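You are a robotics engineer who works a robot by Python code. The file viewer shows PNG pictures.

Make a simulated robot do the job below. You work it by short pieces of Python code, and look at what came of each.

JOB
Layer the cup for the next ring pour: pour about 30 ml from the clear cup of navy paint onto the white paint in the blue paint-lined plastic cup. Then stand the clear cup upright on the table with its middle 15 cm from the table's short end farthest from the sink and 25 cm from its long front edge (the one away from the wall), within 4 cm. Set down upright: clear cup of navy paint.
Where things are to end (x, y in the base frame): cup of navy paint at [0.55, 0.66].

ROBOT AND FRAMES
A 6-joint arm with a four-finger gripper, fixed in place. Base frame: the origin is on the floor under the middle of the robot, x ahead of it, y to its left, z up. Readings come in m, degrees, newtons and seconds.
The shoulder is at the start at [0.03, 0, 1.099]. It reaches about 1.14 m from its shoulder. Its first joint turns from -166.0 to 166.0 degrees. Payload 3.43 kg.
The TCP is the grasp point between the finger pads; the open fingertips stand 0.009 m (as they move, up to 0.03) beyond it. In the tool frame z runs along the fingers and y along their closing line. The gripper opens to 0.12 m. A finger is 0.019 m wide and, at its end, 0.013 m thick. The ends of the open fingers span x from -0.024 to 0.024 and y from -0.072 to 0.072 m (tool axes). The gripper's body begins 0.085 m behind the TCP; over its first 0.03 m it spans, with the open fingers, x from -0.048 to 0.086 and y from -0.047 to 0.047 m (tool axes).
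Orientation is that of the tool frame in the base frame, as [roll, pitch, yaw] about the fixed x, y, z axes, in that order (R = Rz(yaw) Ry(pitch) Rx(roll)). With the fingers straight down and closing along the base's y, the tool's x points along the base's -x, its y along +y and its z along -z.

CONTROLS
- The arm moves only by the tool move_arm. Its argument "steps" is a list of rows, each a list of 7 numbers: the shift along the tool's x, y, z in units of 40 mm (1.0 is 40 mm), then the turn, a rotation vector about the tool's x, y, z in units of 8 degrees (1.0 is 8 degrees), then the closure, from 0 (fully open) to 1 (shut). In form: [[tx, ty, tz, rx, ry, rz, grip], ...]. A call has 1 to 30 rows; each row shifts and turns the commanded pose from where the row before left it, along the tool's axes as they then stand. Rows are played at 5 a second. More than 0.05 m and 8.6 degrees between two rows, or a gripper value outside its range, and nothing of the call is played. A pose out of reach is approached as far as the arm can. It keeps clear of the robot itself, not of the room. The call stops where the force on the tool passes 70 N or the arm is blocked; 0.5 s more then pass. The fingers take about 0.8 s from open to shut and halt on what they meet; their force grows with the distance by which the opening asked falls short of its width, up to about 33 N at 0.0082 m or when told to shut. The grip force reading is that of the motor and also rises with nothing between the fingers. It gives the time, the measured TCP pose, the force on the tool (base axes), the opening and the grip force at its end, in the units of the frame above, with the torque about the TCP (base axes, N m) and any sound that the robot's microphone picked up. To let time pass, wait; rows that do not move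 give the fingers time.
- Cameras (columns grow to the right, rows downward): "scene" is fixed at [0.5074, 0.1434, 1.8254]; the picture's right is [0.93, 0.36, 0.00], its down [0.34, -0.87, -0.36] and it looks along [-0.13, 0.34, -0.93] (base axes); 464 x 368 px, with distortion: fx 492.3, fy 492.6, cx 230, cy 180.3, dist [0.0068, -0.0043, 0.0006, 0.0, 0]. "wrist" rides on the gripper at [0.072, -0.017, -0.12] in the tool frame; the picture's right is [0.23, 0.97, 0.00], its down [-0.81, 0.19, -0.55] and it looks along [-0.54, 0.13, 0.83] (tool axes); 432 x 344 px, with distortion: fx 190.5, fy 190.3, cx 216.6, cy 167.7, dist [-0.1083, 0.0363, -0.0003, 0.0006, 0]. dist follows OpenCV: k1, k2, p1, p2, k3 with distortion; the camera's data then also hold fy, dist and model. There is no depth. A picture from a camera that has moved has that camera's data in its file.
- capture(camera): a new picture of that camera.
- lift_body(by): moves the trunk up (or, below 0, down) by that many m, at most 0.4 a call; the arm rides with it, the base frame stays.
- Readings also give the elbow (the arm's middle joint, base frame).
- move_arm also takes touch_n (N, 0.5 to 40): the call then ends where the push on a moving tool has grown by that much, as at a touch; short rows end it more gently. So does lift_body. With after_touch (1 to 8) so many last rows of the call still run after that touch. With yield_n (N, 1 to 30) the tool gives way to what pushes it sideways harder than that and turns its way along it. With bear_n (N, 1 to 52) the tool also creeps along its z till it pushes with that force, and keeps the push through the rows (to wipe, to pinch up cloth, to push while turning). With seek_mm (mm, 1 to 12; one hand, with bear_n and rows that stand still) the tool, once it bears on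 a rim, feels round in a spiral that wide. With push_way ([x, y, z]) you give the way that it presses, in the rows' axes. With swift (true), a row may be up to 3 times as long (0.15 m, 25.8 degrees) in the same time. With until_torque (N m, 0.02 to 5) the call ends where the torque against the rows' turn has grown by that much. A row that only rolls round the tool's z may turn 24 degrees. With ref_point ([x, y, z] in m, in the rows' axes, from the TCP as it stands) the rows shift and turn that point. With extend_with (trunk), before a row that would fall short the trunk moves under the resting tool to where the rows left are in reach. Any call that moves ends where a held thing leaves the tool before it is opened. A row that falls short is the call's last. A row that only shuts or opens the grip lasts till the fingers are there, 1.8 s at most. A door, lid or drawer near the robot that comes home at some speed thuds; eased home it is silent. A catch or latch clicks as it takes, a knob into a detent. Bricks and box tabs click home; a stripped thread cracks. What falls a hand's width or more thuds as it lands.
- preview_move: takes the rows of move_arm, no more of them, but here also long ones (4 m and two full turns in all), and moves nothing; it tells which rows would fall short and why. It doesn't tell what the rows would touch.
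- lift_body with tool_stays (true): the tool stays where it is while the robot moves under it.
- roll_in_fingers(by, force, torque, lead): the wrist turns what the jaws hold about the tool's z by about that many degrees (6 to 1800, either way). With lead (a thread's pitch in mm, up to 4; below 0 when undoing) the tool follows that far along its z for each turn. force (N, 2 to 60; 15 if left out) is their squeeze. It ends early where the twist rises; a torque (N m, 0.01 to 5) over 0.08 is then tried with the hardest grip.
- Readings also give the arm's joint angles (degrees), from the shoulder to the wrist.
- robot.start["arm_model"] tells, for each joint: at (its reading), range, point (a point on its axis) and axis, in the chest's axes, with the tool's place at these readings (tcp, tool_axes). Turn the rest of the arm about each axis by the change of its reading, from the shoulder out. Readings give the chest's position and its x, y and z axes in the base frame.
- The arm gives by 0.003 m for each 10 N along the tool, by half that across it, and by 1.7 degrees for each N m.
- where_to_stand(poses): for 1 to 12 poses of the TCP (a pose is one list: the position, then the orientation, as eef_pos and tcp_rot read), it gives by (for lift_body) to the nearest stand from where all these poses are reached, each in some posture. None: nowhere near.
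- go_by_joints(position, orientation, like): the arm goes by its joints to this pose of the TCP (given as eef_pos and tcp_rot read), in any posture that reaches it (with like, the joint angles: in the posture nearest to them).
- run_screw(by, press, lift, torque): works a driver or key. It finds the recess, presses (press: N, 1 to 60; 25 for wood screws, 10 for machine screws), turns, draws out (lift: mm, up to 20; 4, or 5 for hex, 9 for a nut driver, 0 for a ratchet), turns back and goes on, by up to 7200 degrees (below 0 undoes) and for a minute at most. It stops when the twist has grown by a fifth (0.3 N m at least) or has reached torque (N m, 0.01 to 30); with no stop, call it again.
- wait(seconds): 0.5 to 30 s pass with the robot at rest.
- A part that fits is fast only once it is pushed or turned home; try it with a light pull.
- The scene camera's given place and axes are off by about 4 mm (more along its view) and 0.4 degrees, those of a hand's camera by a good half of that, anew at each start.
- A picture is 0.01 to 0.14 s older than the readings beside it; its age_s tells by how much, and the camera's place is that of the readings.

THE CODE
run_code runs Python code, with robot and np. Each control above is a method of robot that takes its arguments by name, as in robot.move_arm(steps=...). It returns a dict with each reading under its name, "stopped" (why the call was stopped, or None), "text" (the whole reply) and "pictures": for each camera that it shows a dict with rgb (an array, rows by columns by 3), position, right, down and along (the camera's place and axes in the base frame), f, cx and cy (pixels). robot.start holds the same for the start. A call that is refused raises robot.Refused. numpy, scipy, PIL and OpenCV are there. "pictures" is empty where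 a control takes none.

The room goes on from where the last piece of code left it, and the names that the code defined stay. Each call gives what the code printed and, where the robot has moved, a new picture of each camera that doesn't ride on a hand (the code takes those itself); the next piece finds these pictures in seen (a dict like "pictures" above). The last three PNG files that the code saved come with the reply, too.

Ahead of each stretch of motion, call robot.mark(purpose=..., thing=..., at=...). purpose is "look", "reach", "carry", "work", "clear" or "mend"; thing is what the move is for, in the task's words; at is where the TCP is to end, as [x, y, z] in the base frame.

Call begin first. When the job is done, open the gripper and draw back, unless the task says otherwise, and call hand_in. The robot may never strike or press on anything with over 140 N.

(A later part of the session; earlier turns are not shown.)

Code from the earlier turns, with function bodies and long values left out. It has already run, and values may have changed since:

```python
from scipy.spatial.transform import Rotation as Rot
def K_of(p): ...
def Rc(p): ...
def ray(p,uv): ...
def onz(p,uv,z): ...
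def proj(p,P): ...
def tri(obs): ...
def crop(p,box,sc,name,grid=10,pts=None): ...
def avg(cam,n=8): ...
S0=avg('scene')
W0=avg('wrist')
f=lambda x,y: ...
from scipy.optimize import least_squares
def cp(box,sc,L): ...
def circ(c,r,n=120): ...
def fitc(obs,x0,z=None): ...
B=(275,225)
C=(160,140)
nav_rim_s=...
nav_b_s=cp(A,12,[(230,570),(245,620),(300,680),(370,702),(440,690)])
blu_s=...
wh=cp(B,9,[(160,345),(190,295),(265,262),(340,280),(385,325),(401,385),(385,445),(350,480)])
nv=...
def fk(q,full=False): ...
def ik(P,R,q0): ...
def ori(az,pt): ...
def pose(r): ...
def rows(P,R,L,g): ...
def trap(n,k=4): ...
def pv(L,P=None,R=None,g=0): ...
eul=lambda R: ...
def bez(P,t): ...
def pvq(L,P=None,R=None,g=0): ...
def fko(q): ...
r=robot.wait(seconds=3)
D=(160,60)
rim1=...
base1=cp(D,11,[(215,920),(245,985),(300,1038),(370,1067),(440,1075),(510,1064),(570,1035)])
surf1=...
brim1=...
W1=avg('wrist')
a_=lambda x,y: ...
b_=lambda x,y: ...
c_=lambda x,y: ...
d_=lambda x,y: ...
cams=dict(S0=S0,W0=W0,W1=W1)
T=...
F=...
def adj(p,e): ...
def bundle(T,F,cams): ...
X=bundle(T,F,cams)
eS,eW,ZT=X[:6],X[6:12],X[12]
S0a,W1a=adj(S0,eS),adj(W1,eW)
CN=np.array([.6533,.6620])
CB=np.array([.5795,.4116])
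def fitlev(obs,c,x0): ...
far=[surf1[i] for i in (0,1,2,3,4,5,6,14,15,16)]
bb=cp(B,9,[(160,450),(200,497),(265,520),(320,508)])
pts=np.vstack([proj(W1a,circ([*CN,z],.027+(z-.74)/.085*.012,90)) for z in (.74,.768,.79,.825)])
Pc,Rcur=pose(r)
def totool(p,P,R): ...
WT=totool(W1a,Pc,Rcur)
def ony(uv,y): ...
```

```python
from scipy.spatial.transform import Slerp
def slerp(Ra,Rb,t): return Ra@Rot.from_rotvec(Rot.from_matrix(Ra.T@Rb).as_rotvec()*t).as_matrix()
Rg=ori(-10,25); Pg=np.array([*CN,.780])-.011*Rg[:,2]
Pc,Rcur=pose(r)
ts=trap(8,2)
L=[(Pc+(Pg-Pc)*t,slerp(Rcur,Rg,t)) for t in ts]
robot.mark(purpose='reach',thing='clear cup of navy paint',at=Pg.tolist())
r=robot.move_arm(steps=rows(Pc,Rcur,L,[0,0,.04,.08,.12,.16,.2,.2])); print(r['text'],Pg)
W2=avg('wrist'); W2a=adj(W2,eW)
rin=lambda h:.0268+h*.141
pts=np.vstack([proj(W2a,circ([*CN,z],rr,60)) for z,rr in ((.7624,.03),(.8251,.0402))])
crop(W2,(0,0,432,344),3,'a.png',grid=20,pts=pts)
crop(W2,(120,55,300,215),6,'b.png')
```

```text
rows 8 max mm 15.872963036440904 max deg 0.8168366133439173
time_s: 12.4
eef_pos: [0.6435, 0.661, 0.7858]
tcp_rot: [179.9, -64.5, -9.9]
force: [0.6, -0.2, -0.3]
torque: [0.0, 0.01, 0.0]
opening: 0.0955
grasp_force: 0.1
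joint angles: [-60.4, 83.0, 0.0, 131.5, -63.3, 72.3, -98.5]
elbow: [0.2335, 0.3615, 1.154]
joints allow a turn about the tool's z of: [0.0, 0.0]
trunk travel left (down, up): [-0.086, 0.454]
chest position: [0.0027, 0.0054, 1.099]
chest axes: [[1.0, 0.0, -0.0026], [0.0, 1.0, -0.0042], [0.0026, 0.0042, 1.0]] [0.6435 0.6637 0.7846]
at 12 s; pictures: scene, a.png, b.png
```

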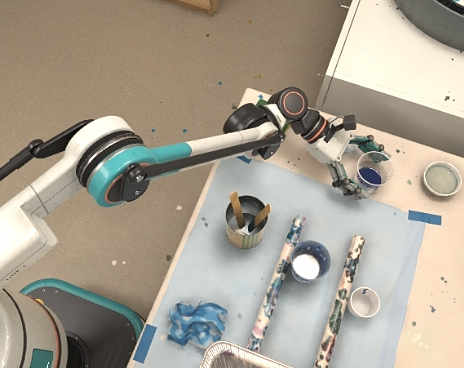

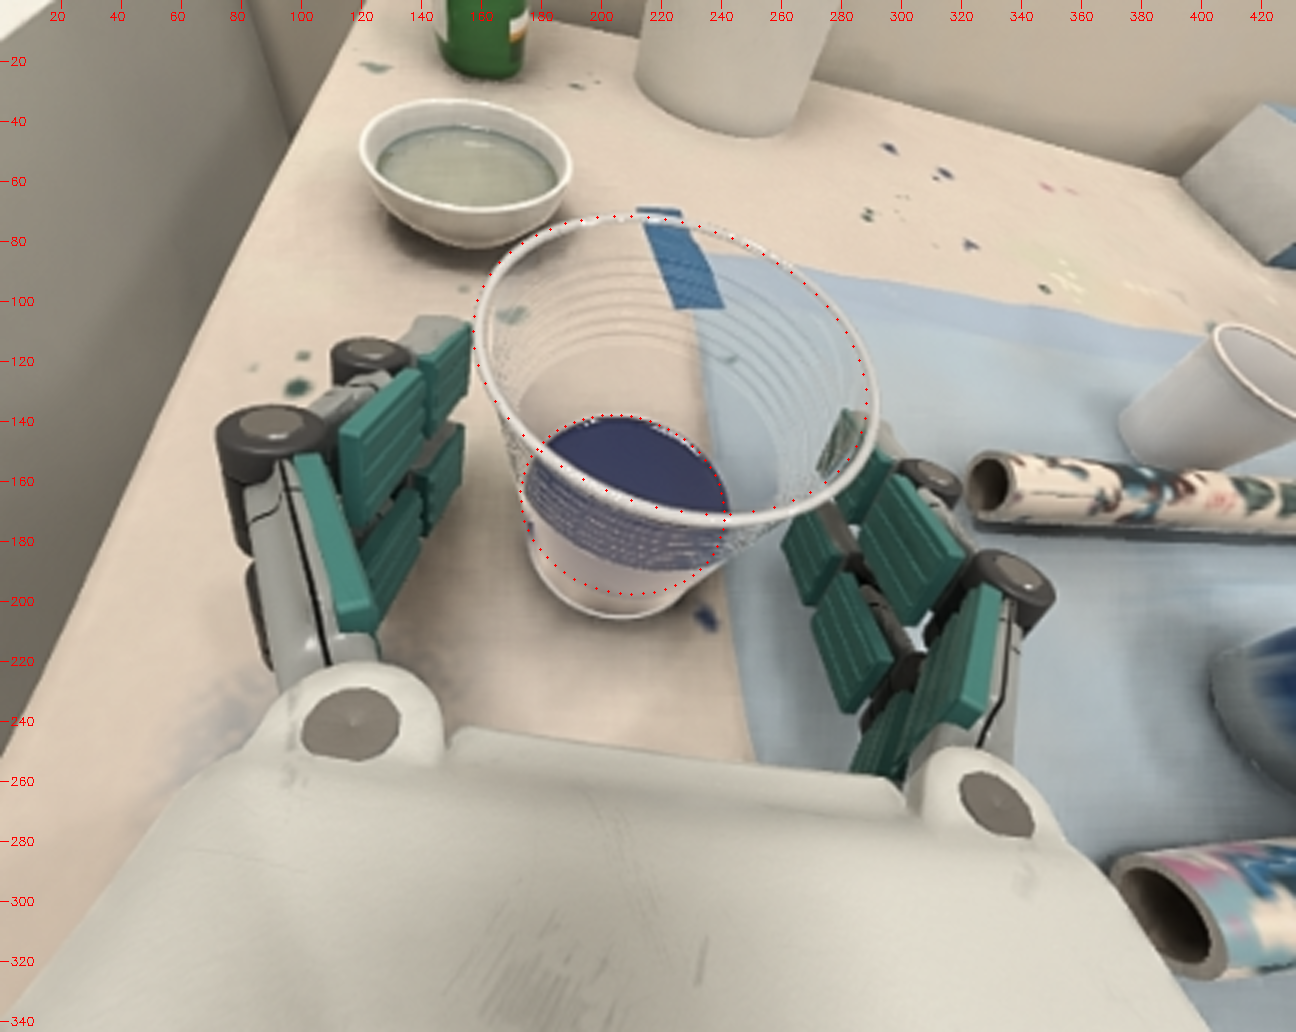

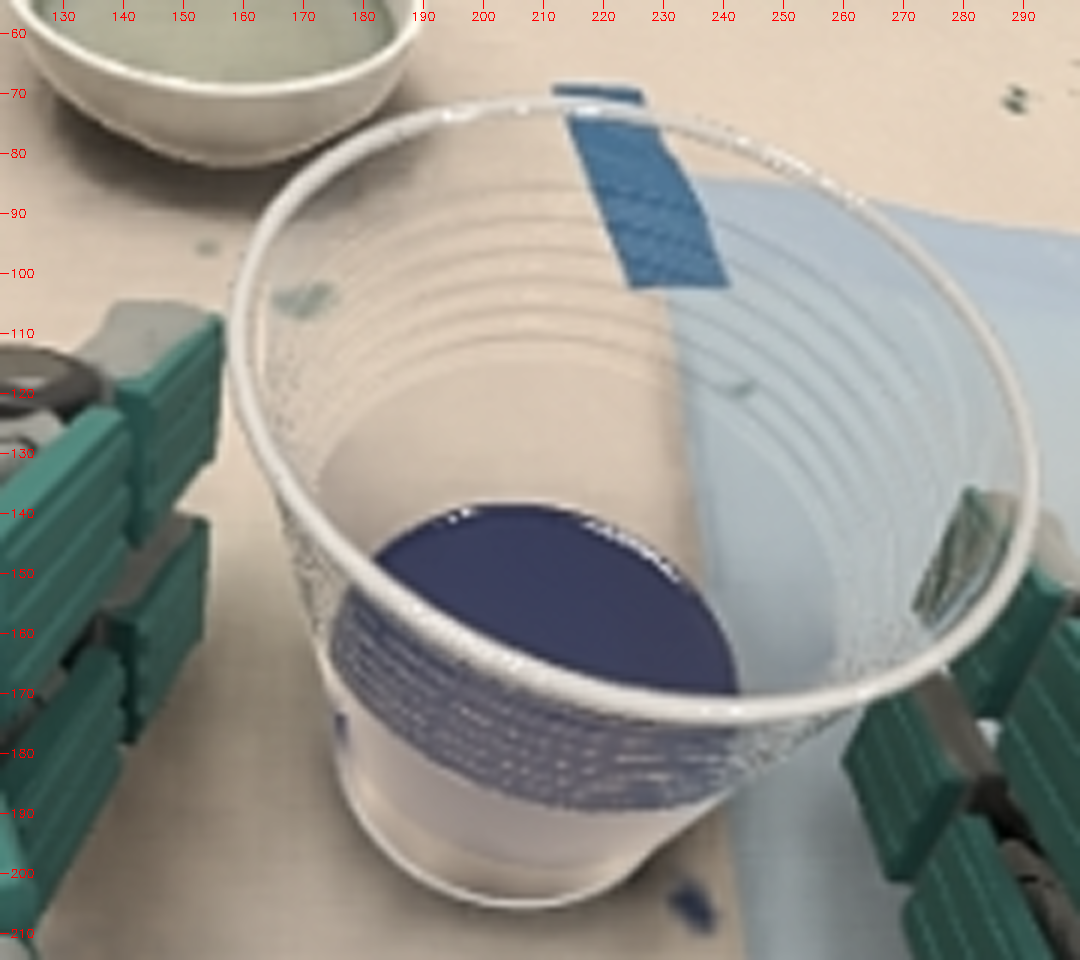

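```python
G=(120,55)
rim2=cp(G,6,[(238,330),(252,258),(300,188),(370,140),(455,115),(522,108),(620,113),(720,138),(790,165),(860,203),(940,272),(1000,360),(1030,460),(1020,550),(970,630),(880,685),(800,706),(735,712),(630,698),(510,662),(415,610),(330,540),(275,465),(247,400)])
surf2=cp(G,6,[(378,550),(420,520),(480,505),(540,505),(580,514),(700,595),(728,642),(738,685),(335,625),(350,590),(735,755)])
base2=cp(G,6,[(350,780),(385,842),(440,887),(510,905),(570,897),(620,870)])
print('rim',fitc([(S0a,nav_rim_s),(W1a,rim1),(W2a,rim2)],[.655,.66,.825,.04]))
print('rim',fitc([(W1a,rim1),(W2a,rim2)],[.655,.66,.825,.04])[0])
print('surf',fitc([(W1a,far),(W2a,surf2)],[.653,.66,.77,.028]))
print('base',fitc([(W1a,base1),(W2a,base2)],[.653,.66,.74,.028]))
rg0=r
robot.mark(purpose='reach',thing='clear cup of navy paint',at=r['eef_pos'])
r=robot.move_arm(steps=[[0,0,0,0,0,0,g] for g in (.3,.36,.405)]); print(r['text'])
W3=avg('wrist'); W3a=adj(W3,eW)
crop(W3,(120,55,300,215),6,'b.png')
```

```text
rim (array([0.6519, 0.661 , 0.826 , 0.0402]), array([-0.7, -0.5, -0.3, -0. ,  0.1,  0.3,  0.4,  0.6,  0.8,  0.8,  0.4,  0.1, -0.2, -0.2, -0.9,  0.4,  0.8,  1.2,  0.9,  0.5,  0.4,  0.1,  0.1,
        0.1,  0.1, -0.4, -1. , -1. , -1. , -1.2, -0.9, -0.8, -0.8, -0.6, -0.3,  0.3,  0.4,  0.3, -0.4, -0.4, -0.4, -0.4, -0.8, -0.8, -0.6, -0.5,
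       -0.1,  0.5,  0.6,  0.3,  0.3,  0.5,  0.9,  0.6,  0.6,  0.7,  0.1,  0.2, -0.1,  0. , -0.2, -0.3]))
rim [0.6491 0.6619 0.8285 0.039 ]
surf (array([0.6469, 0.6627, 0.7713, 0.0285]), array([ 0.1,  0. , -0.1, -0. , -0.4, -0.4,  0.1,  0.1,  0.3,  0.3,  0.2,  0.5,  0.1,  0.1, -0.1, -0.1,  0. , -0.2, -0.5, -0.5,  0.4]))
base (array([0.6485, 0.6626, 0.7452, 0.0257]), array([ 0.7,  0.6,  0.5,  0.1, -0.2, -0.3, -0.2, -0.6, -0.6,  0. ,  0.2,  0.1,  0.1]))
time_s: 13.8
eef_pos: [0.6433, 0.6602, 0.7862]
tcp_rot: [180.0, -64.8, -9.9]
force: [-0.4, -0.6, -0.3]
mean force: [0.12, -0.08, 0.22]
torque: [0.01, 0.0, 0.02]
opening: 0.0716
grasp_force: 0.0
joint angles: [-60.5, 83.0, 0.0, 131.8, -63.6, 72.3, -98.3]
elbow: [0.2317, 0.3581, 1.1519]
joints allow a turn about the tool's z of: [0.0, 0.0]
trunk travel left (down, up): [-0.086, 0.454]
chest position: [0.0027, 0.0054, 1.099]
chest axes: [[1.0, 0.0, -0.0026], [0.0, 1.0, -0.0042], [0.0026, 0.0042, 1.0]]
at 14 s; pictures: scene, b.png
```

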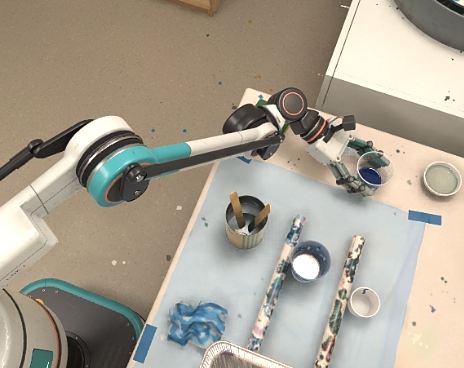

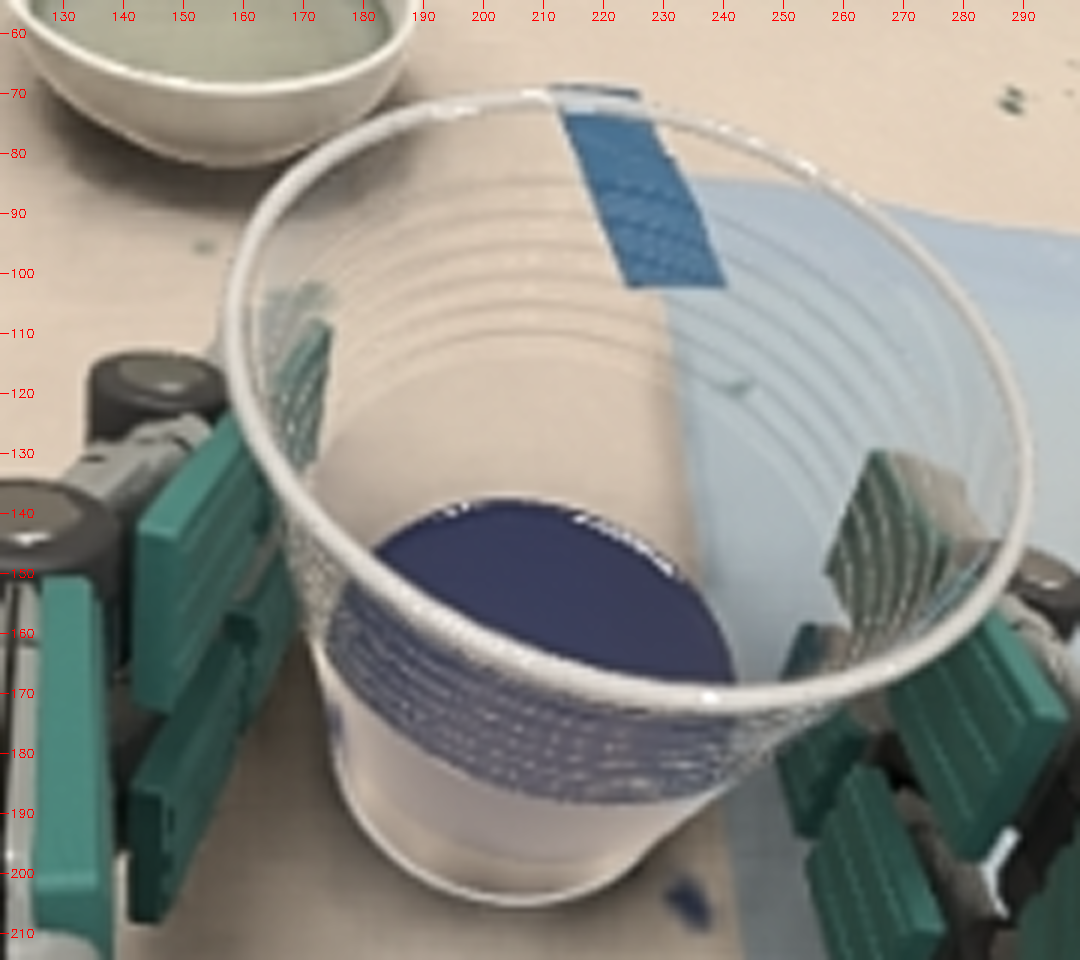

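```python
r=robot.move_arm(steps=[[0,0,0,0,0,0,.432]]); print(r['text'])
W3=avg('wrist'); W3a=adj(W3,eW)
crop(W3,(120,55,300,215),6,'b.png')
```

```text
time_s: 14.5
eef_pos: [0.6423, 0.661, 0.7866]
tcp_rot: [179.9, -64.7, -9.8]
force: [-0.7, 0.0, -0.7]
mean force: [-0.02, 0.09, 0.1]
torque: [0.03, 0.01, -0.02]
opening: 0.0692
grasp_force: 3.7
joint angles: [-60.5, 83.0, 0.0, 131.7, -63.5, 72.3, -98.4]
elbow: [0.2353, 0.3607, 1.1481]
joints allow a turn about the tool's z of: [0.0, 0.0]
trunk travel left (down, up): [-0.086, 0.454]
chest position: [0.0027, 0.0055, 1.099]
chest axes: [[1.0, 0.0, -0.0027], [0.0, 1.0, -0.0042], [0.0027, 0.0042, 1.0]]
at 15 s; pictures: scene, b.png
```

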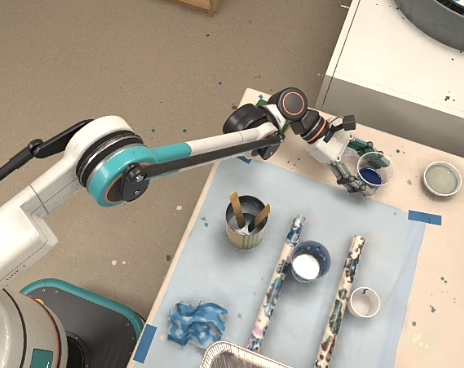

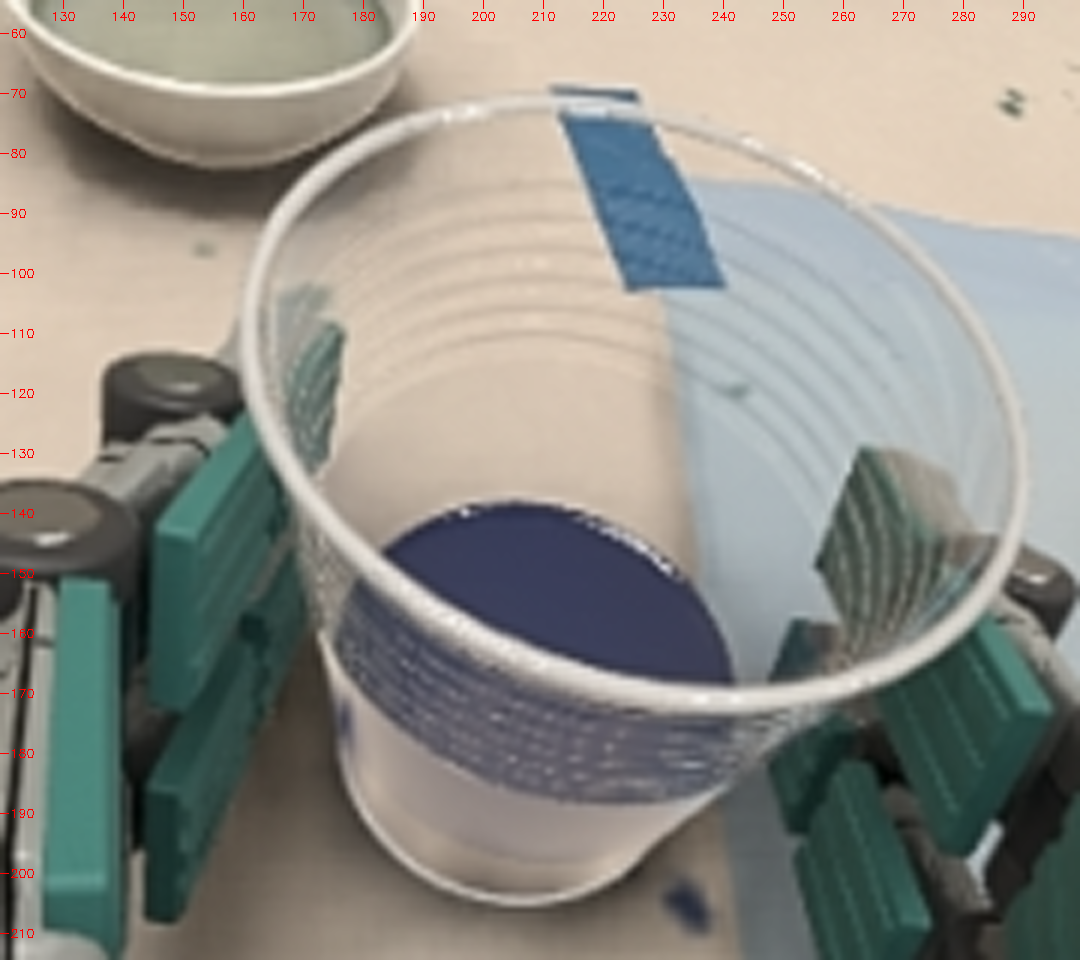

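```python
Pgr,Rgr=pose(r)
H=.0865;HB=.0012
hs=np.linspace(HB,H,400); dh=hs[1]-hs[0]
def vol(th,d):
    # plane: h*cos(th)-x*sin(th)=d ; liquid below
    t=np.radians(max(th,1e-3)); rr=rin(hs); x0=np.clip((hs*np.cos(t)-d)/np.sin(t)/rr,-1,1)
    return (rr**2*(np.arccos(x0)-x0*np.sqrt(1-x0**2))).sum()*dh*1e6
dlip=lambda th:H*np.cos(np.radians(th))-rin(H)*np.sin(np.radians(th))
print('V0',vol(0,.0224))
for th in range(52,82,2): print(th,[round(vol(th,dlip(th)+e),1) for e in (0,.001,.002,.003)])
# cup frame (origin base centre, x = pour direction, z up) in tool frame
azg=np.arctan2(Rgr[1,2],Rgr[0,2]); Rcup=Rot.from_euler('z',azg).as_matrix(); Ocup=np.array([.6522,.6605,.740])
Rtc=Rgr.T@Rcup; Otc=Rgr.T@(Ocup-Pgr); print(Otc)
LIP=np.array([rin(H)+.002,0,H])
def cupR(az,th): return Rot.from_euler('ZY',[az,th],degrees=True).as_matrix()
def tool_for_lip(lip,az,th):
    Rk=cupR(az,th); O=np.array(lip)-Rk@LIP; R=Rk@Rtc.T; return O-R@Otc,R
AZ=-95; dirp=np.array([np.cos(np.radians(AZ)),np.sin(np.radians(AZ)),0])
lip0=Ocup+Rcup@LIP; lip1=np.array([*CB,.875])-.015*dirp
ts=trap(22,4); L=[]
for t in ts:
    lp=bez([lip0,lip0+[0,0,.13],lip1+[.02,.10,.07],lip1],t)
    u=np.clip((t-.08)/.92,0,1); u=u*u*(3-2*u)
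    v=np.clip((t-.45)/.55,0,1); v=v*v*(3-2*v)
    az=np.degrees(azg)+(AZ-np.degrees(azg))*u; th=40*v
    L.append(tool_for_lip(lp,az,th)); print(lp,round(az),round(th),L[-1][0],'base low',lp+cupR(az,th)@(np.array([.027,0,0])-LIP))
rw=rows(Pgr,Rgr,L,.432)
print(pvq(L+[tool_for_lip(lip1-[0,0,.015],AZ,th) for th in (50,60,70,80,90)],Pgr,Rgr,.432))
```

```text
V0 54.45546470858595
52 [np.float64(109.3), np.float64(114.8), np.float64(120.4), np.float64(125.9)]
54 [np.float64(98.9), np.float64(104.5), np.float64(110.1), np.float64(115.7)]
56 [np.float64(88.5), np.float64(94.0), np.float64(99.6), np.float64(105.2)]
58 [np.float64(78.4), np.float64(83.7), np.float64(89.2), np.float64(94.7)]
60 [np.float64(68.7), np.float64(73.8), np.float64(79.1), np.float64(84.5)]
62 [np.float64(59.4), np.float64(64.3), np.float64(69.4), np.float64(74.7)]
64 [np.float64(50.6), np.float64(55.3), np.float64(60.2), np.float64(65.2)]
66 [np.float64(42.3), np.float64(46.8), np.float64(51.4), np.float64(56.3)]
68 [np.float64(34.6), np.float64(38.8), np.float64(43.2), np.float64(47.8)]
70 [np.float64(27.4), np.float64(31.3), np.float64(35.5), np.float64(39.8)]
72 [np.float64(20.8), np.float64(24.4), np.float64(28.3), np.float64(32.4)]
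74 [np.float64(14.9), np.float64(18.2), np.float64(21.7), np.float64(25.5)]
76 [np.float64(9.6), np.float64(12.5), np.float64(15.8), np.float64(19.3)]
78 [np.float64(5.2), np.float64(7.7), np.float64(10.5), np.float64(13.6)]
80 [np.float64(1.8), np.float64(3.7), np.float64(6.1), np.float64(8.8)]
[-0.0379 -0.0012  0.0288]
[0.6926 0.6534 0.8308] -10 0 [0.6423 0.661  0.7909] base low [0.6788 0.6558 0.7443]
[0.6923 0.653  0.839 ] -10 0 [0.642  0.6606 0.7991] base low [0.6785 0.6554 0.7525]
[0.6914 0.6518 0.8506] -10 0 [0.6411 0.6594 0.8107] base low [0.6776 0.6542 0.7641]
[0.6894 0.649  0.8647] -10 0 [0.6392 0.6568 0.8248] base low [0.6756 0.6514 0.7782]
[0.6857 0.6436 0.8801] -12 0 [0.6357 0.653  0.8402] base low [0.672  0.6465 0.7936]
[0.6808 0.6363 0.8931] -15 0 [0.6314 0.6486 0.8532] base low [0.6673 0.64   0.8066]
[0.6748 0.6274 0.9039] -20 0 [0.6267 0.6436 0.864 ] base low [0.6617 0.6322 0.8174]
[0.668  0.6168 0.9124] -26 0 [0.6217 0.6378 0.8725] base low [0.6554 0.6229 0.8259]
[0.6606 0.6049 0.9188] -32 0 [0.6169 0.631  0.8789] base low [0.6487 0.6124 0.8323]
[0.6526 0.5917 0.9233] -39 0 [0.6125 0.6231 0.8834] base low [0.6417 0.6006 0.8368]
[0.6442 0.5775 0.9257] -47 1 [0.6082 0.6143 0.8867] base low [0.6337 0.5887 0.8395]
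[0.6357 0.5623 0.9264] -55 4 [0.6037 0.6051 0.89  ] base low [0.6242 0.5784 0.841 ]
[0.6271 0.5464 0.9252] -62 8 [0.5999 0.5954 0.8931] base low [0.6148 0.5697 0.8417]
[0.6187 0.5298 0.9224] -70 14 [0.597  0.5845 0.8957] base low [0.6068 0.5618 0.8417]
[0.6106 0.5128 0.918 ] -76 20 [0.595  0.5721 0.8976] base low [0.6006 0.554  0.8413]
[0.603  0.4955 0.9121] -83 26 [0.5935 0.5579 0.8982] base low [0.5964 0.5452 0.8402]
[0.596  0.4781 0.9047] -88 31 [0.5922 0.5421 0.897 ] base low [0.5937 0.5348 0.838 ]
[0.5899 0.4607 0.8961] -92 36 [0.5905 0.5252 0.8934] base low [0.5916 0.5225 0.834 ]
[0.5857 0.4469 0.8882] -94 38 [0.5887 0.5114 0.8885] base low [0.5899 0.5114 0.8291]
[0.583  0.4366 0.8818] -95 40 [0.5871 0.5011 0.8834] base low [0.5884 0.5023 0.824 ]
[0.5815 0.4299 0.8773] -95 40 [0.5859 0.4943 0.8794] base low [0.5872 0.4959 0.82  ]
[0.5808 0.4265 0.875 ] -95 40 [0.5852 0.491  0.8771] base low [0.5866 0.4926 0.8177]
rows 22 max mm 17.338095698531085 max deg 9.138802840478567
would fall short: row 11, 12, 13, 14, 15, 16 (row 11: joint 2 at its end (1 is at the shoulder); short by 0.008 m and 8.0 degrees; another posture of the arm reaches the last pose; with extend_with the robot looks for a place from which the rows are in reach)
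at 15 s; pictures: scene
```

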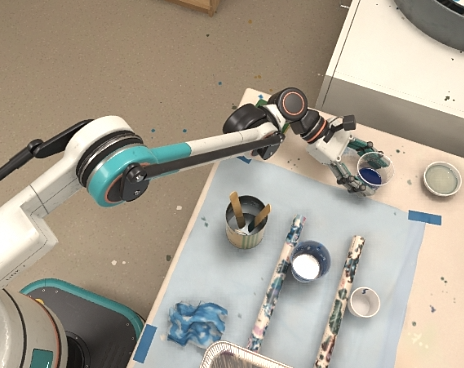

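```python
sm=lambda u:(lambda v:v*v*(3-2*v))(np.clip(u,0,1))
AZ=-90; dirp=np.array([0,-1.,0]); lip1=np.array([*CB,.872])-.017*dirp
ts=trap(24,4); L=[]
for i,t in enumerate(ts):
    lp=bez([lip0,lip0+[-.005,-.005,.13],lip1+[.04,.08,.07],lip1],t)
    k=(i+1)/24
    az=np.degrees(azg)+(AZ-np.degrees(azg))*sm((k-.25)/.75); th=45*sm((k-.3)/.7)
    L.append(tool_for_lip(lp,az,th)); 
    if i%2: print(lp,round(az),round(th),L[-1][0],'wrist',L[-1][0]-.243*L[-1][1][:,2],'base low',lp+cupR(az,th)@(np.array([.027,0,0])-LIP))
rw=rows(Pgr,Rgr,L,.432)
print(pvq(L+[tool_for_lip(lip1-[0,0,.015],AZ,th) for th in (50,60,70,80,90)],Pgr,Rgr,.432))
```

```text
[0.692  0.6526 0.8378] -10 0 [0.6417 0.6602 0.7979] wrist [0.4253 0.698  0.9018] base low [0.6782 0.655  0.7513]
[0.6893 0.6481 0.8613] -10 0 [0.639  0.6556 0.8214] wrist [0.4226 0.6935 0.9252] base low [0.6755 0.6505 0.7748]
[0.6827 0.6358 0.8879] -10 0 [0.6325 0.6434 0.848 ] wrist [0.416  0.6812 0.9518] base low [0.669  0.6382 0.8014]
[0.6735 0.6178 0.9069] -13 0 [0.6234 0.6278 0.8673] wrist [0.4096 0.6758 0.9722] base low [0.6594 0.621  0.8205]
[0.6621 0.5952 0.9188] -20 3 [0.6119 0.6122 0.882 ] wrist [0.4115 0.6852 0.9984] base low [0.6443 0.6017 0.8333]
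[0.6492 0.5691 0.9243] -31 9 [0.6    0.5969 0.8927] wrist [0.4272 0.6994 1.0294] base low [0.6257 0.583  0.841 ]
[0.6351 0.5409 0.9237] -43 16 [0.5907 0.5811 0.8995] wrist [0.4582 0.706  1.0603] base low [0.6079 0.5666 0.8445]
[0.6206 0.5115 0.9176] -57 24 [0.5851 0.5632 0.902 ] wrist [0.4981 0.6952 1.0865] base low [0.5941 0.5517 0.8444]
[0.6061 0.4822 0.9066] -69 32 [0.5822 0.5419 0.8996] wrist [0.5355 0.665  1.1038] base low [0.5857 0.5361 0.8406]
[0.5923 0.4542 0.8912] -80 39 [0.5797 0.5176 0.8917] wrist [0.5609 0.623  1.1099] base low [0.5809 0.5181 0.8323]
[0.5832 0.436  0.8781] -87 43 [0.5789 0.5002 0.8839] wrist [0.5746 0.589  1.1101] base low [0.5798 0.5053 0.8247]
[0.5795 0.4286 0.872 ] -90 45 [0.5783 0.4928 0.8797] wrist [0.5783 0.5747 1.1085] base low [0.5795 0.4997 0.8207]
rows 24 max mm 15.53207613603565 max deg 7.7627570789902665
every row is in reach
at 15 s; pictures: scene
```

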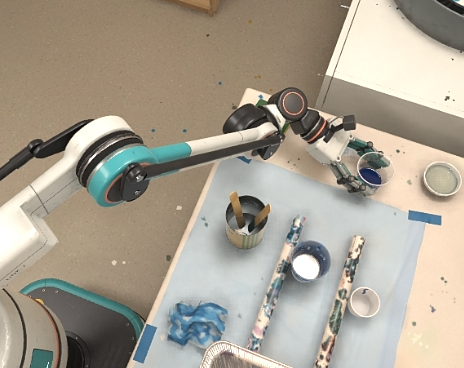

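```python
robot.mark(purpose='carry',thing='clear cup of navy paint',at=L[-1][0].tolist())
r=robot.move_arm(steps=rw); print(r['text']); print(L[-1][0],eul(L[-1][1]))
def cuppose(r):
    P,R=pose(r); return P+R@Otc,R@Rtc
def tilt(Rk): return np.degrees(np.arccos(Rk[2,2]))
W4=avg('wrist',4); W4a=adj(W4,eW); r4=r
O,Rk=cuppose(r); print(tilt(Rk),O+Rk@LIP)
pts=np.vstack([proj(W4a,O+circ([0,0,.0855],.0402,60)@Rk.T),proj(W4a,circ([*CB,.84],.0403,60))])
crop(W4,(0,0,432,344),3,'a.png',grid=20,pts=pts)
crop(W4,(120,55,300,215),6,'b.png')
```

```text
time_s: 19.8
eef_pos: [0.5787, 0.4955, 0.8775]
tcp_rot: [-179.9, -19.7, -90.2]
force: [0.8, 0.1, -0.4]
torque: [-0.01, 0.0, -0.01]
opening: 0.0692
grasp_force: 4.1
joint angles: [-46.4, 60.1, 0.0, 120.5, -13.9, 103.9, -45.1]
elbow: [0.2779, 0.2623, 1.3075]
joints allow a turn about the tool's z of: [210.0, -120.0]
trunk travel left (down, up): [-0.086, 0.454]
chest position: [0.0045, 0.0033, 1.0993]
chest axes: [[1.0, 0.0, -0.0031], [0.0, 1.0, -0.0035], [0.0031, 0.0035, 1.0]]
[0.5783 0.4928 0.8797] [179.9831 -19.7    -89.9498]
45.00019861845709 [0.5797 0.4313 0.8698]
at 22 s; pictures: scene, a.png, b.png
```

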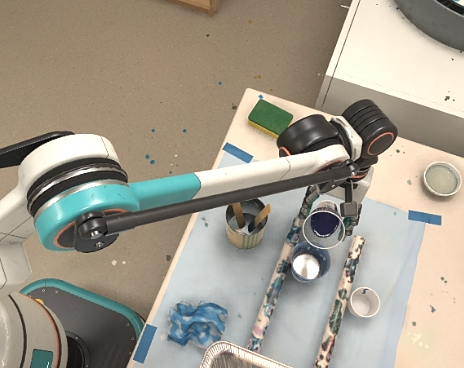

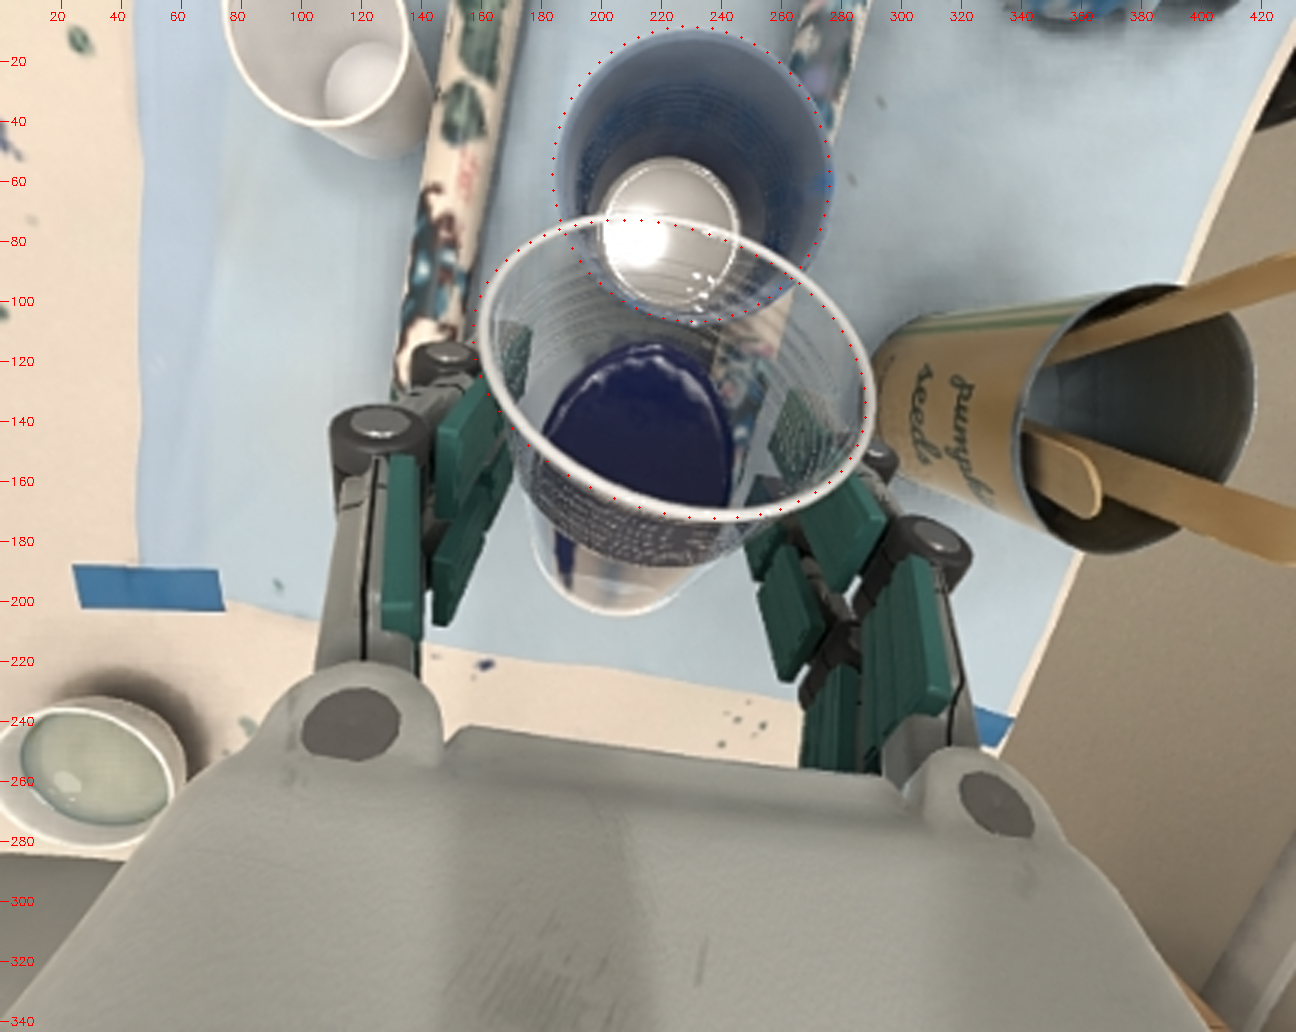

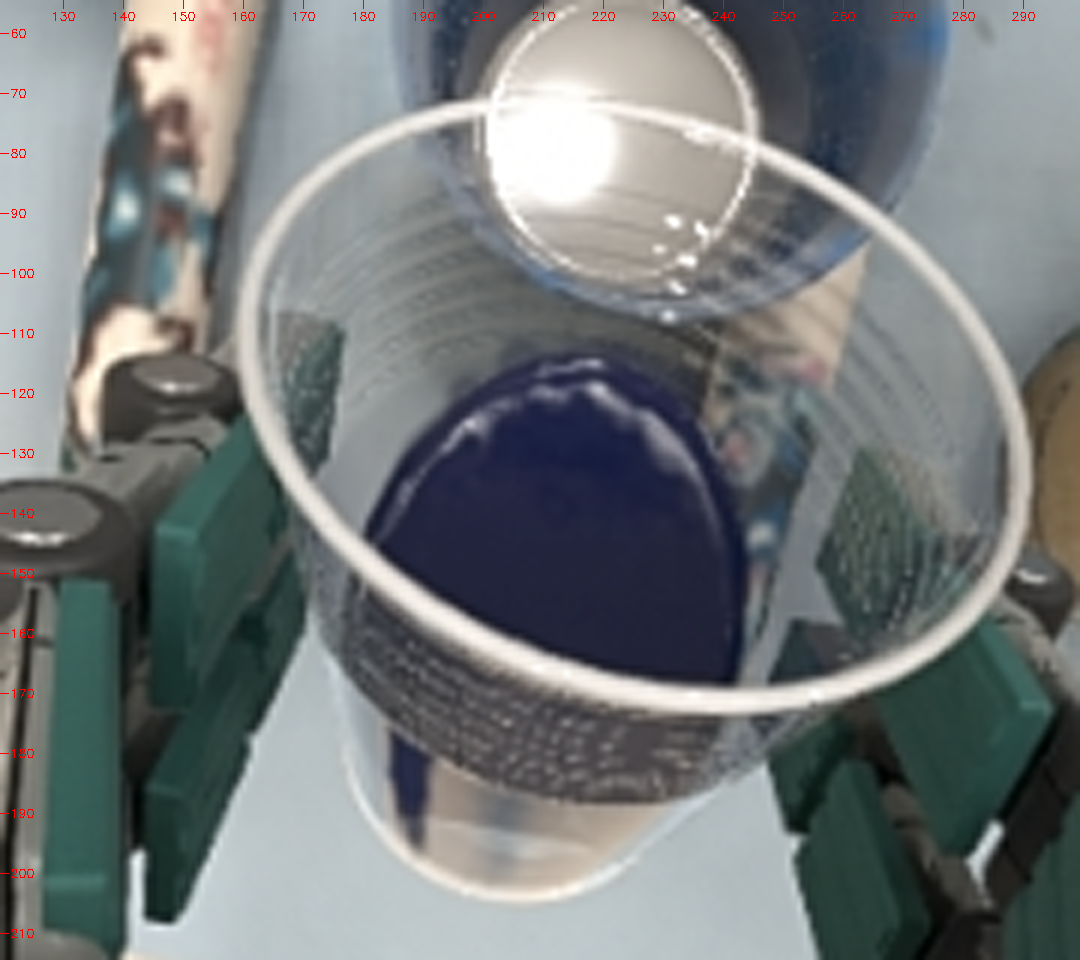

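```python
W5=avg('wrist',6); W5a=adj(W5,eW); S5=avg('scene',6); S5a=adj(S5,eS)
print(W5['position'],W4['position'])
crop(W5,(150,60,300,215),7,'b.png')
crop(W5,(175,0,290,115),9,'a.png')
crop(S5,(280,195,370,290),11,'c.png')
```

```text
[0.5952 0.468  1.0161] [0.5952 0.468  1.0161]
at 31 s; pictures: b.png, a.png, c.png
```

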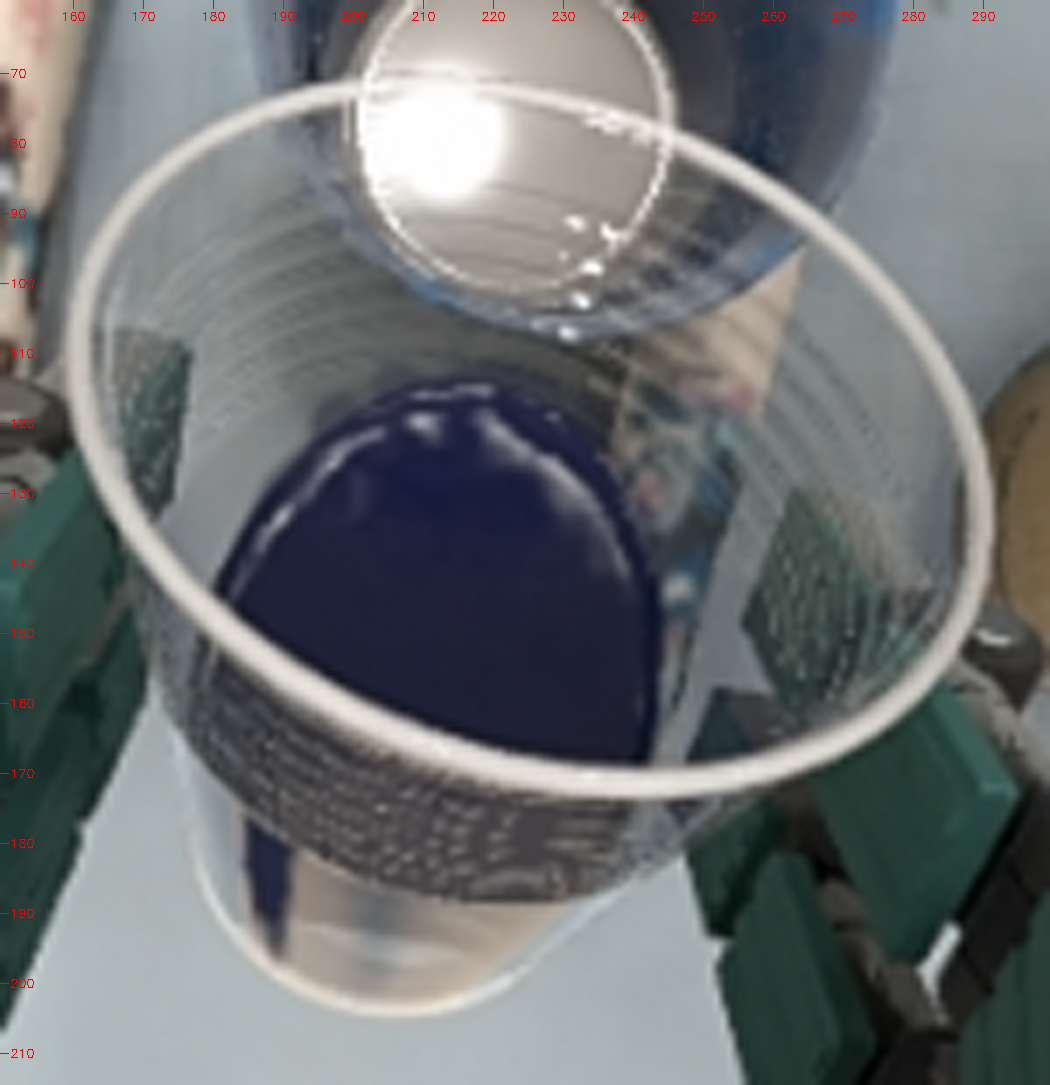

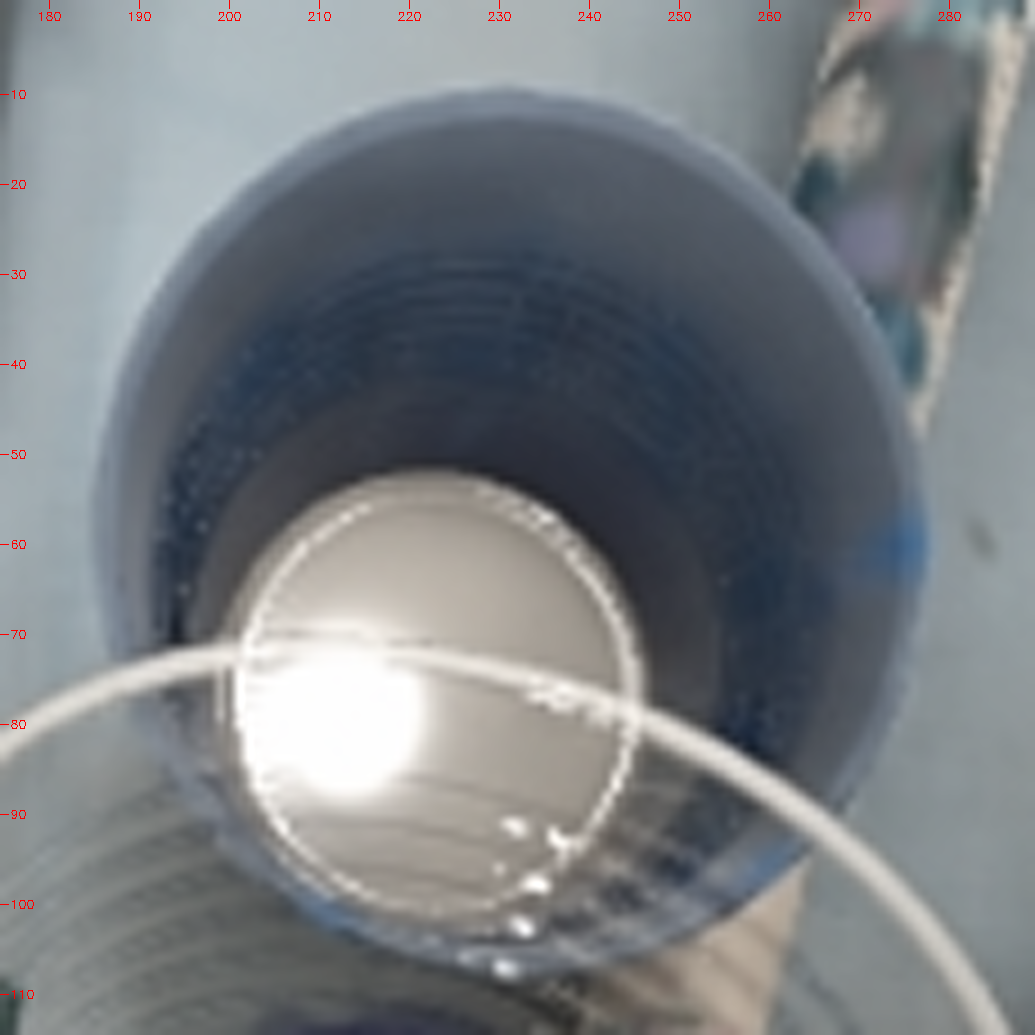

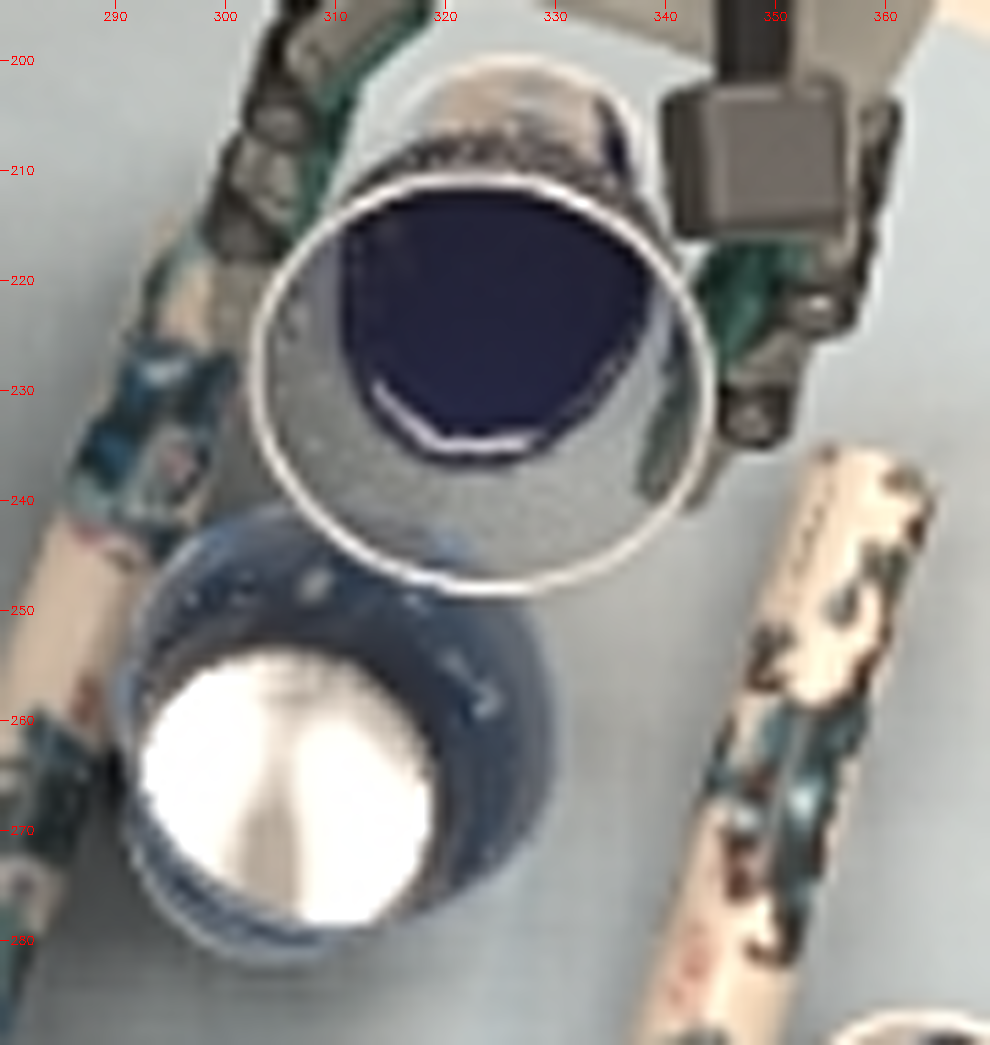

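```python
Hh=(150,60);I=(175,0);J=(280,195)
rim5=cp(Hh,7,[(78,370),(95,270),(150,185),(240,120),(330,92),(500,92),(600,112),(700,150),(800,212),(890,305),(955,410),(982,520),(962,630),(900,705),(800,758),(700,780),(600,778),(450,748),(300,675),(190,585),(110,475)])
rim5s=cp(J,11,[(255,370),(280,270),(350,205),(460,178),(570,198),(660,265),(708,380),(680,490),(600,565),(500,590),(400,568),(300,485)])
def fitcup(obs,O,Rk):
    def res(x):
        R2=Rk@Rot.from_rotvec([x[3],x[4],0]).as_matrix(); c=O+Rk@[0,0,.0855]+x[:3]; o=[]
        for p,L in obs:
            for uv in L:
                d=R2.T@ray(p,uv); e=R2.T@(p['position']-c); s=-e[2]/d[2]; q=e+s*d
                o.append((np.hypot(q[0],q[1]/x[5])-.0402)*p['f']/s*(1 if p['f']<300 else .3))
        return np.r_[o,(x[5]-.98)/.02*.3,x[3:5]/.03*.3]
    z=least_squares(res,[0,0,0,0,0,.98],x_scale=[.001]*3+[.01]*3); return z.x,np.round(z.fun,1)
O,Rk=cuppose(r4); print(fitcup([(W5a,rim5)],O,Rk)); print(fitcup([(W5a,rim5),(S5a,rim5s)],O,Rk))
dx=fitcup([(W5a,rim5)],O,Rk)[0]
def oncone(p,uv,O,Rk,sy=.98):
    d=Rk.T@ray(p,uv); e=Rk.T@(p['position']-O); S=np.array([1,1/sy,1]); d2,e2=d*S,e*S
    a=d2[0]**2+d2[1]**2-(.141*d[2])**2; b=2*(e2[0]*d2[0]+e2[1]*d2[1]-rin(e[2])*.141*d[2]); c=e2[0]**2+e2[1]**2-rin(e[2])**2
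    s=(-b+np.sqrt(b*b-4*a*c))/2/a; return e+s*d
ol=cp(Hh,7,[(215,585),(255,500),(310,437),(380,392),(460,373),(530,385),(590,435),(635,510),(660,600),(655,740)])
Q=np.array([oncone(W5a,uv,O+dx[:3],Rk) for uv in ol]); dd=Q@Rk[2]; print(np.c_[Q,dd,[vol(45,d) for d in dd]])
ols=cp(J,11,[(338,250),(340,340),(375,420),(470,467),(560,435),(625,355),(655,290)])
Q=np.array([oncone(S5a,uv,O+dx[:3],Rk) for uv in ols]); dd=Q@Rk[2]; print(np.c_[Q,dd,[vol(45,d) for d in dd]])
brim5=cp(I,9,[(105,520),(135,370),(220,220),(350,130),(510,102),(660,138),(790,235),(880,380),(912,540),(890,700),(770,868),(620,950),(480,962),(320,912),(190,790)])
wh5=cp(I,9,[(232,625),(270,550),(340,490),(430,468),(520,487),(590,548),(635,630),(645,690),(620,800),(430,933),(300,885),(218,720)])
print(fitc([(S0a,blu_s),(W1a,brim1),(W5a,brim5)],[.58,.41,.84,.04]))
print(fitc([(W5a,brim5)],[.58,.41,.84,.04],z=.838)[0])
print(fitc([(S0a,wh),(W5a,wh5)],[.58,.41,.77,.03]))
print(fitlev([(W5a,wh5)],fitc([(W5a,brim5)],[.58,.41,.84,.04],z=.838)[0][:2],[.77,.03]))
```

```text
(array([-0.0018, -0.0009, -0.0001,  0.0154, -0.0044,  0.9914]), array([ 0.6, -0.2, -0.5, -0. ,  0.1, -0.4,  0.2,  0.6,  0.5, -0.8, -0.6, -0. ,  0.6,  0.3, -0. ,  0. , -0.4, -0.1, -0.2, -0.1,  0.3,  0.2,  0.2,
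       -0. ]))
(array([-0.0013, -0.001 ,  0.0023,  0.0112,  0.0158,  0.9674]), array([ 0.6, -0.2, -0.5, -0.1,  0.1, -0.4,  0.2,  0.6,  0.5, -0.8, -0.6, -0. ,  0.6,  0.4, -0. ,  0. , -0.4, -0.1, -0.2, -0.1,  0.3, -0.4, -0.2,
       -0.2, -0.1,  0.1,  0.3,  0.4,  0.4,  0.4,  0.2, -0.1, -0.4, -0.2,  0.1,  0.2]))
[[ 0.0104  0.0289  0.0318  0.0152 57.9652]
 [ 0.0183  0.0261  0.0394  0.015  57.1829]
 [ 0.0251  0.0212  0.0449  0.0141 53.7862]
 [ 0.0305  0.0142  0.0494  0.0134 51.1526]
 [ 0.0337  0.0053  0.0522  0.0131 50.1722]
 [ 0.0341 -0.0033  0.0526  0.0131 50.3489]
 [ 0.0315 -0.0119  0.0494  0.0126 48.5067]
 [ 0.0262 -0.0196  0.0439  0.0125 48.0142]
 [ 0.0187 -0.0255  0.037   0.0129 49.4811]
 [ 0.0057 -0.0292  0.0252  0.0137 52.5119]]
[[  0.0154  -0.0246   0.0186   0.0022  18.5985]
 [  0.025   -0.0191   0.0349   0.0069  30.375 ]
 [  0.0322  -0.0086   0.0467   0.0102  40.3077]
 [  0.0324   0.0102   0.051    0.0132  50.6729]
 [  0.0228   0.0236   0.0452   0.0159  60.7906]
 [  0.0079   0.0301   0.0348   0.0191  74.0395]
 [ -0.0073   0.0304   0.0362   0.0308 128.1583]]
(array([0.5787, 0.4123, 0.84  , 0.0396]), array([ 0.4, -0.2, -0.4, -0. ,  0.6,  1. ,  1.3,  1.3,  0.7,  0.8,  1. ,  0.8,  0.5,  0.5,  0.7,  0.8,  0.6,  0.3,  0.1,  0.4,  0.3, -0.1, -0.4,
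       -0.5, -0.3, -1. , -1.2, -0.3, -0.2, -0.4, -0.4, -0.4, -0.2,  0.1,  0.8,  0.1, -0. , -0.3, -0.4, -1. ]))
[0.5781 0.4117 0.8399 0.0398]
(array([0.5789, 0.4124, 0.7708, 0.0293]), array([-1. , -1.3, -1. , -0.2,  0.4,  0.7,  0.8,  0.5, -1.1, -0.7, -0.1,  0.3,  0.7,  0.1,  0.2,  0.2, -0.1,  1.1,  0.7, -0.5]))
(array([0.7664, 0.03  ]), array([-0.8, -0.4,  0.3,  0.6,  0.8, -0. , -0.2, -0.4, -0.9,  0.8,  0.6, -0.4]))
at 31 s; pictures: none, as the robot has not moved
```

```python
CB=np.array([.5785,.4122])
Otc=Otc+pose(r4)[1].T@np.array([-.0015,-.0009,0])
lipP=np.array([CB[0],CB[1]+.006,.864])
Pc,Rcur=pose(r4); O,Rk=cuppose(r4); lipc=O+Rk@LIP
ths=[46.5,49.5,53,56.5,59.5,62,64,65.6,67,68.2,69.3,70.2,71,71.6,72]
L=[tool_for_lip(lipc+(lipP-lipc)*sm((i+1)/6),AZ,th) for i,th in enumerate(ths)]
robot.mark(purpose='work',thing='pour navy paint onto the white paint in the blue cup',at=L[-1][0].tolist())
r=robot.move_arm(steps=rows(Pc,Rcur,L,.432)); print(r['text'])
O,Rk=cuppose(r); print(tilt(Rk),O+Rk@LIP)
seq=[robot.capture(camera='wrist')['pictures']['wrist']]
r=robot.wait(seconds=1.5)
seq.append(robot.capture(camera='wrist')['pictures']['wrist'])
crop(seq[0],(140,0,310,215),5,'a.png'); crop(seq[1],(140,0,310,215),5,'b.png')
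```

```text
rows 15 max mm 4.761923768925324 max deg 3.5000000000000027
time_s: 34.9
eef_pos: [0.5798, 0.4717, 0.8994]
tcp_rot: [-179.8, 7.1, -90.1]
force: [-0.2, 1.1, -0.4]
torque: [-0.03, -0.01, 0.01]
opening: 0.0692
grasp_force: 3.3
joint angles: [-38.8, 46.4, 0.0, 128.9, 5.5, 85.2, -51.4]
elbow: [0.2646, 0.1893, 1.3899]
joints allow a turn about the tool's z of: [220.0, -120.0]
trunk travel left (down, up): [-0.086, 0.454]
chest position: [0.0038, 0.0026, 1.0994]
chest axes: [[1.0, 0.0, -0.0031], [0.0, 1.0, -0.0029], [0.0031, 0.0029, 1.0]]
71.80035061160957 [0.5795 0.4171 0.8632]
at 38 s; pictures: scene, a.png, b.png
```

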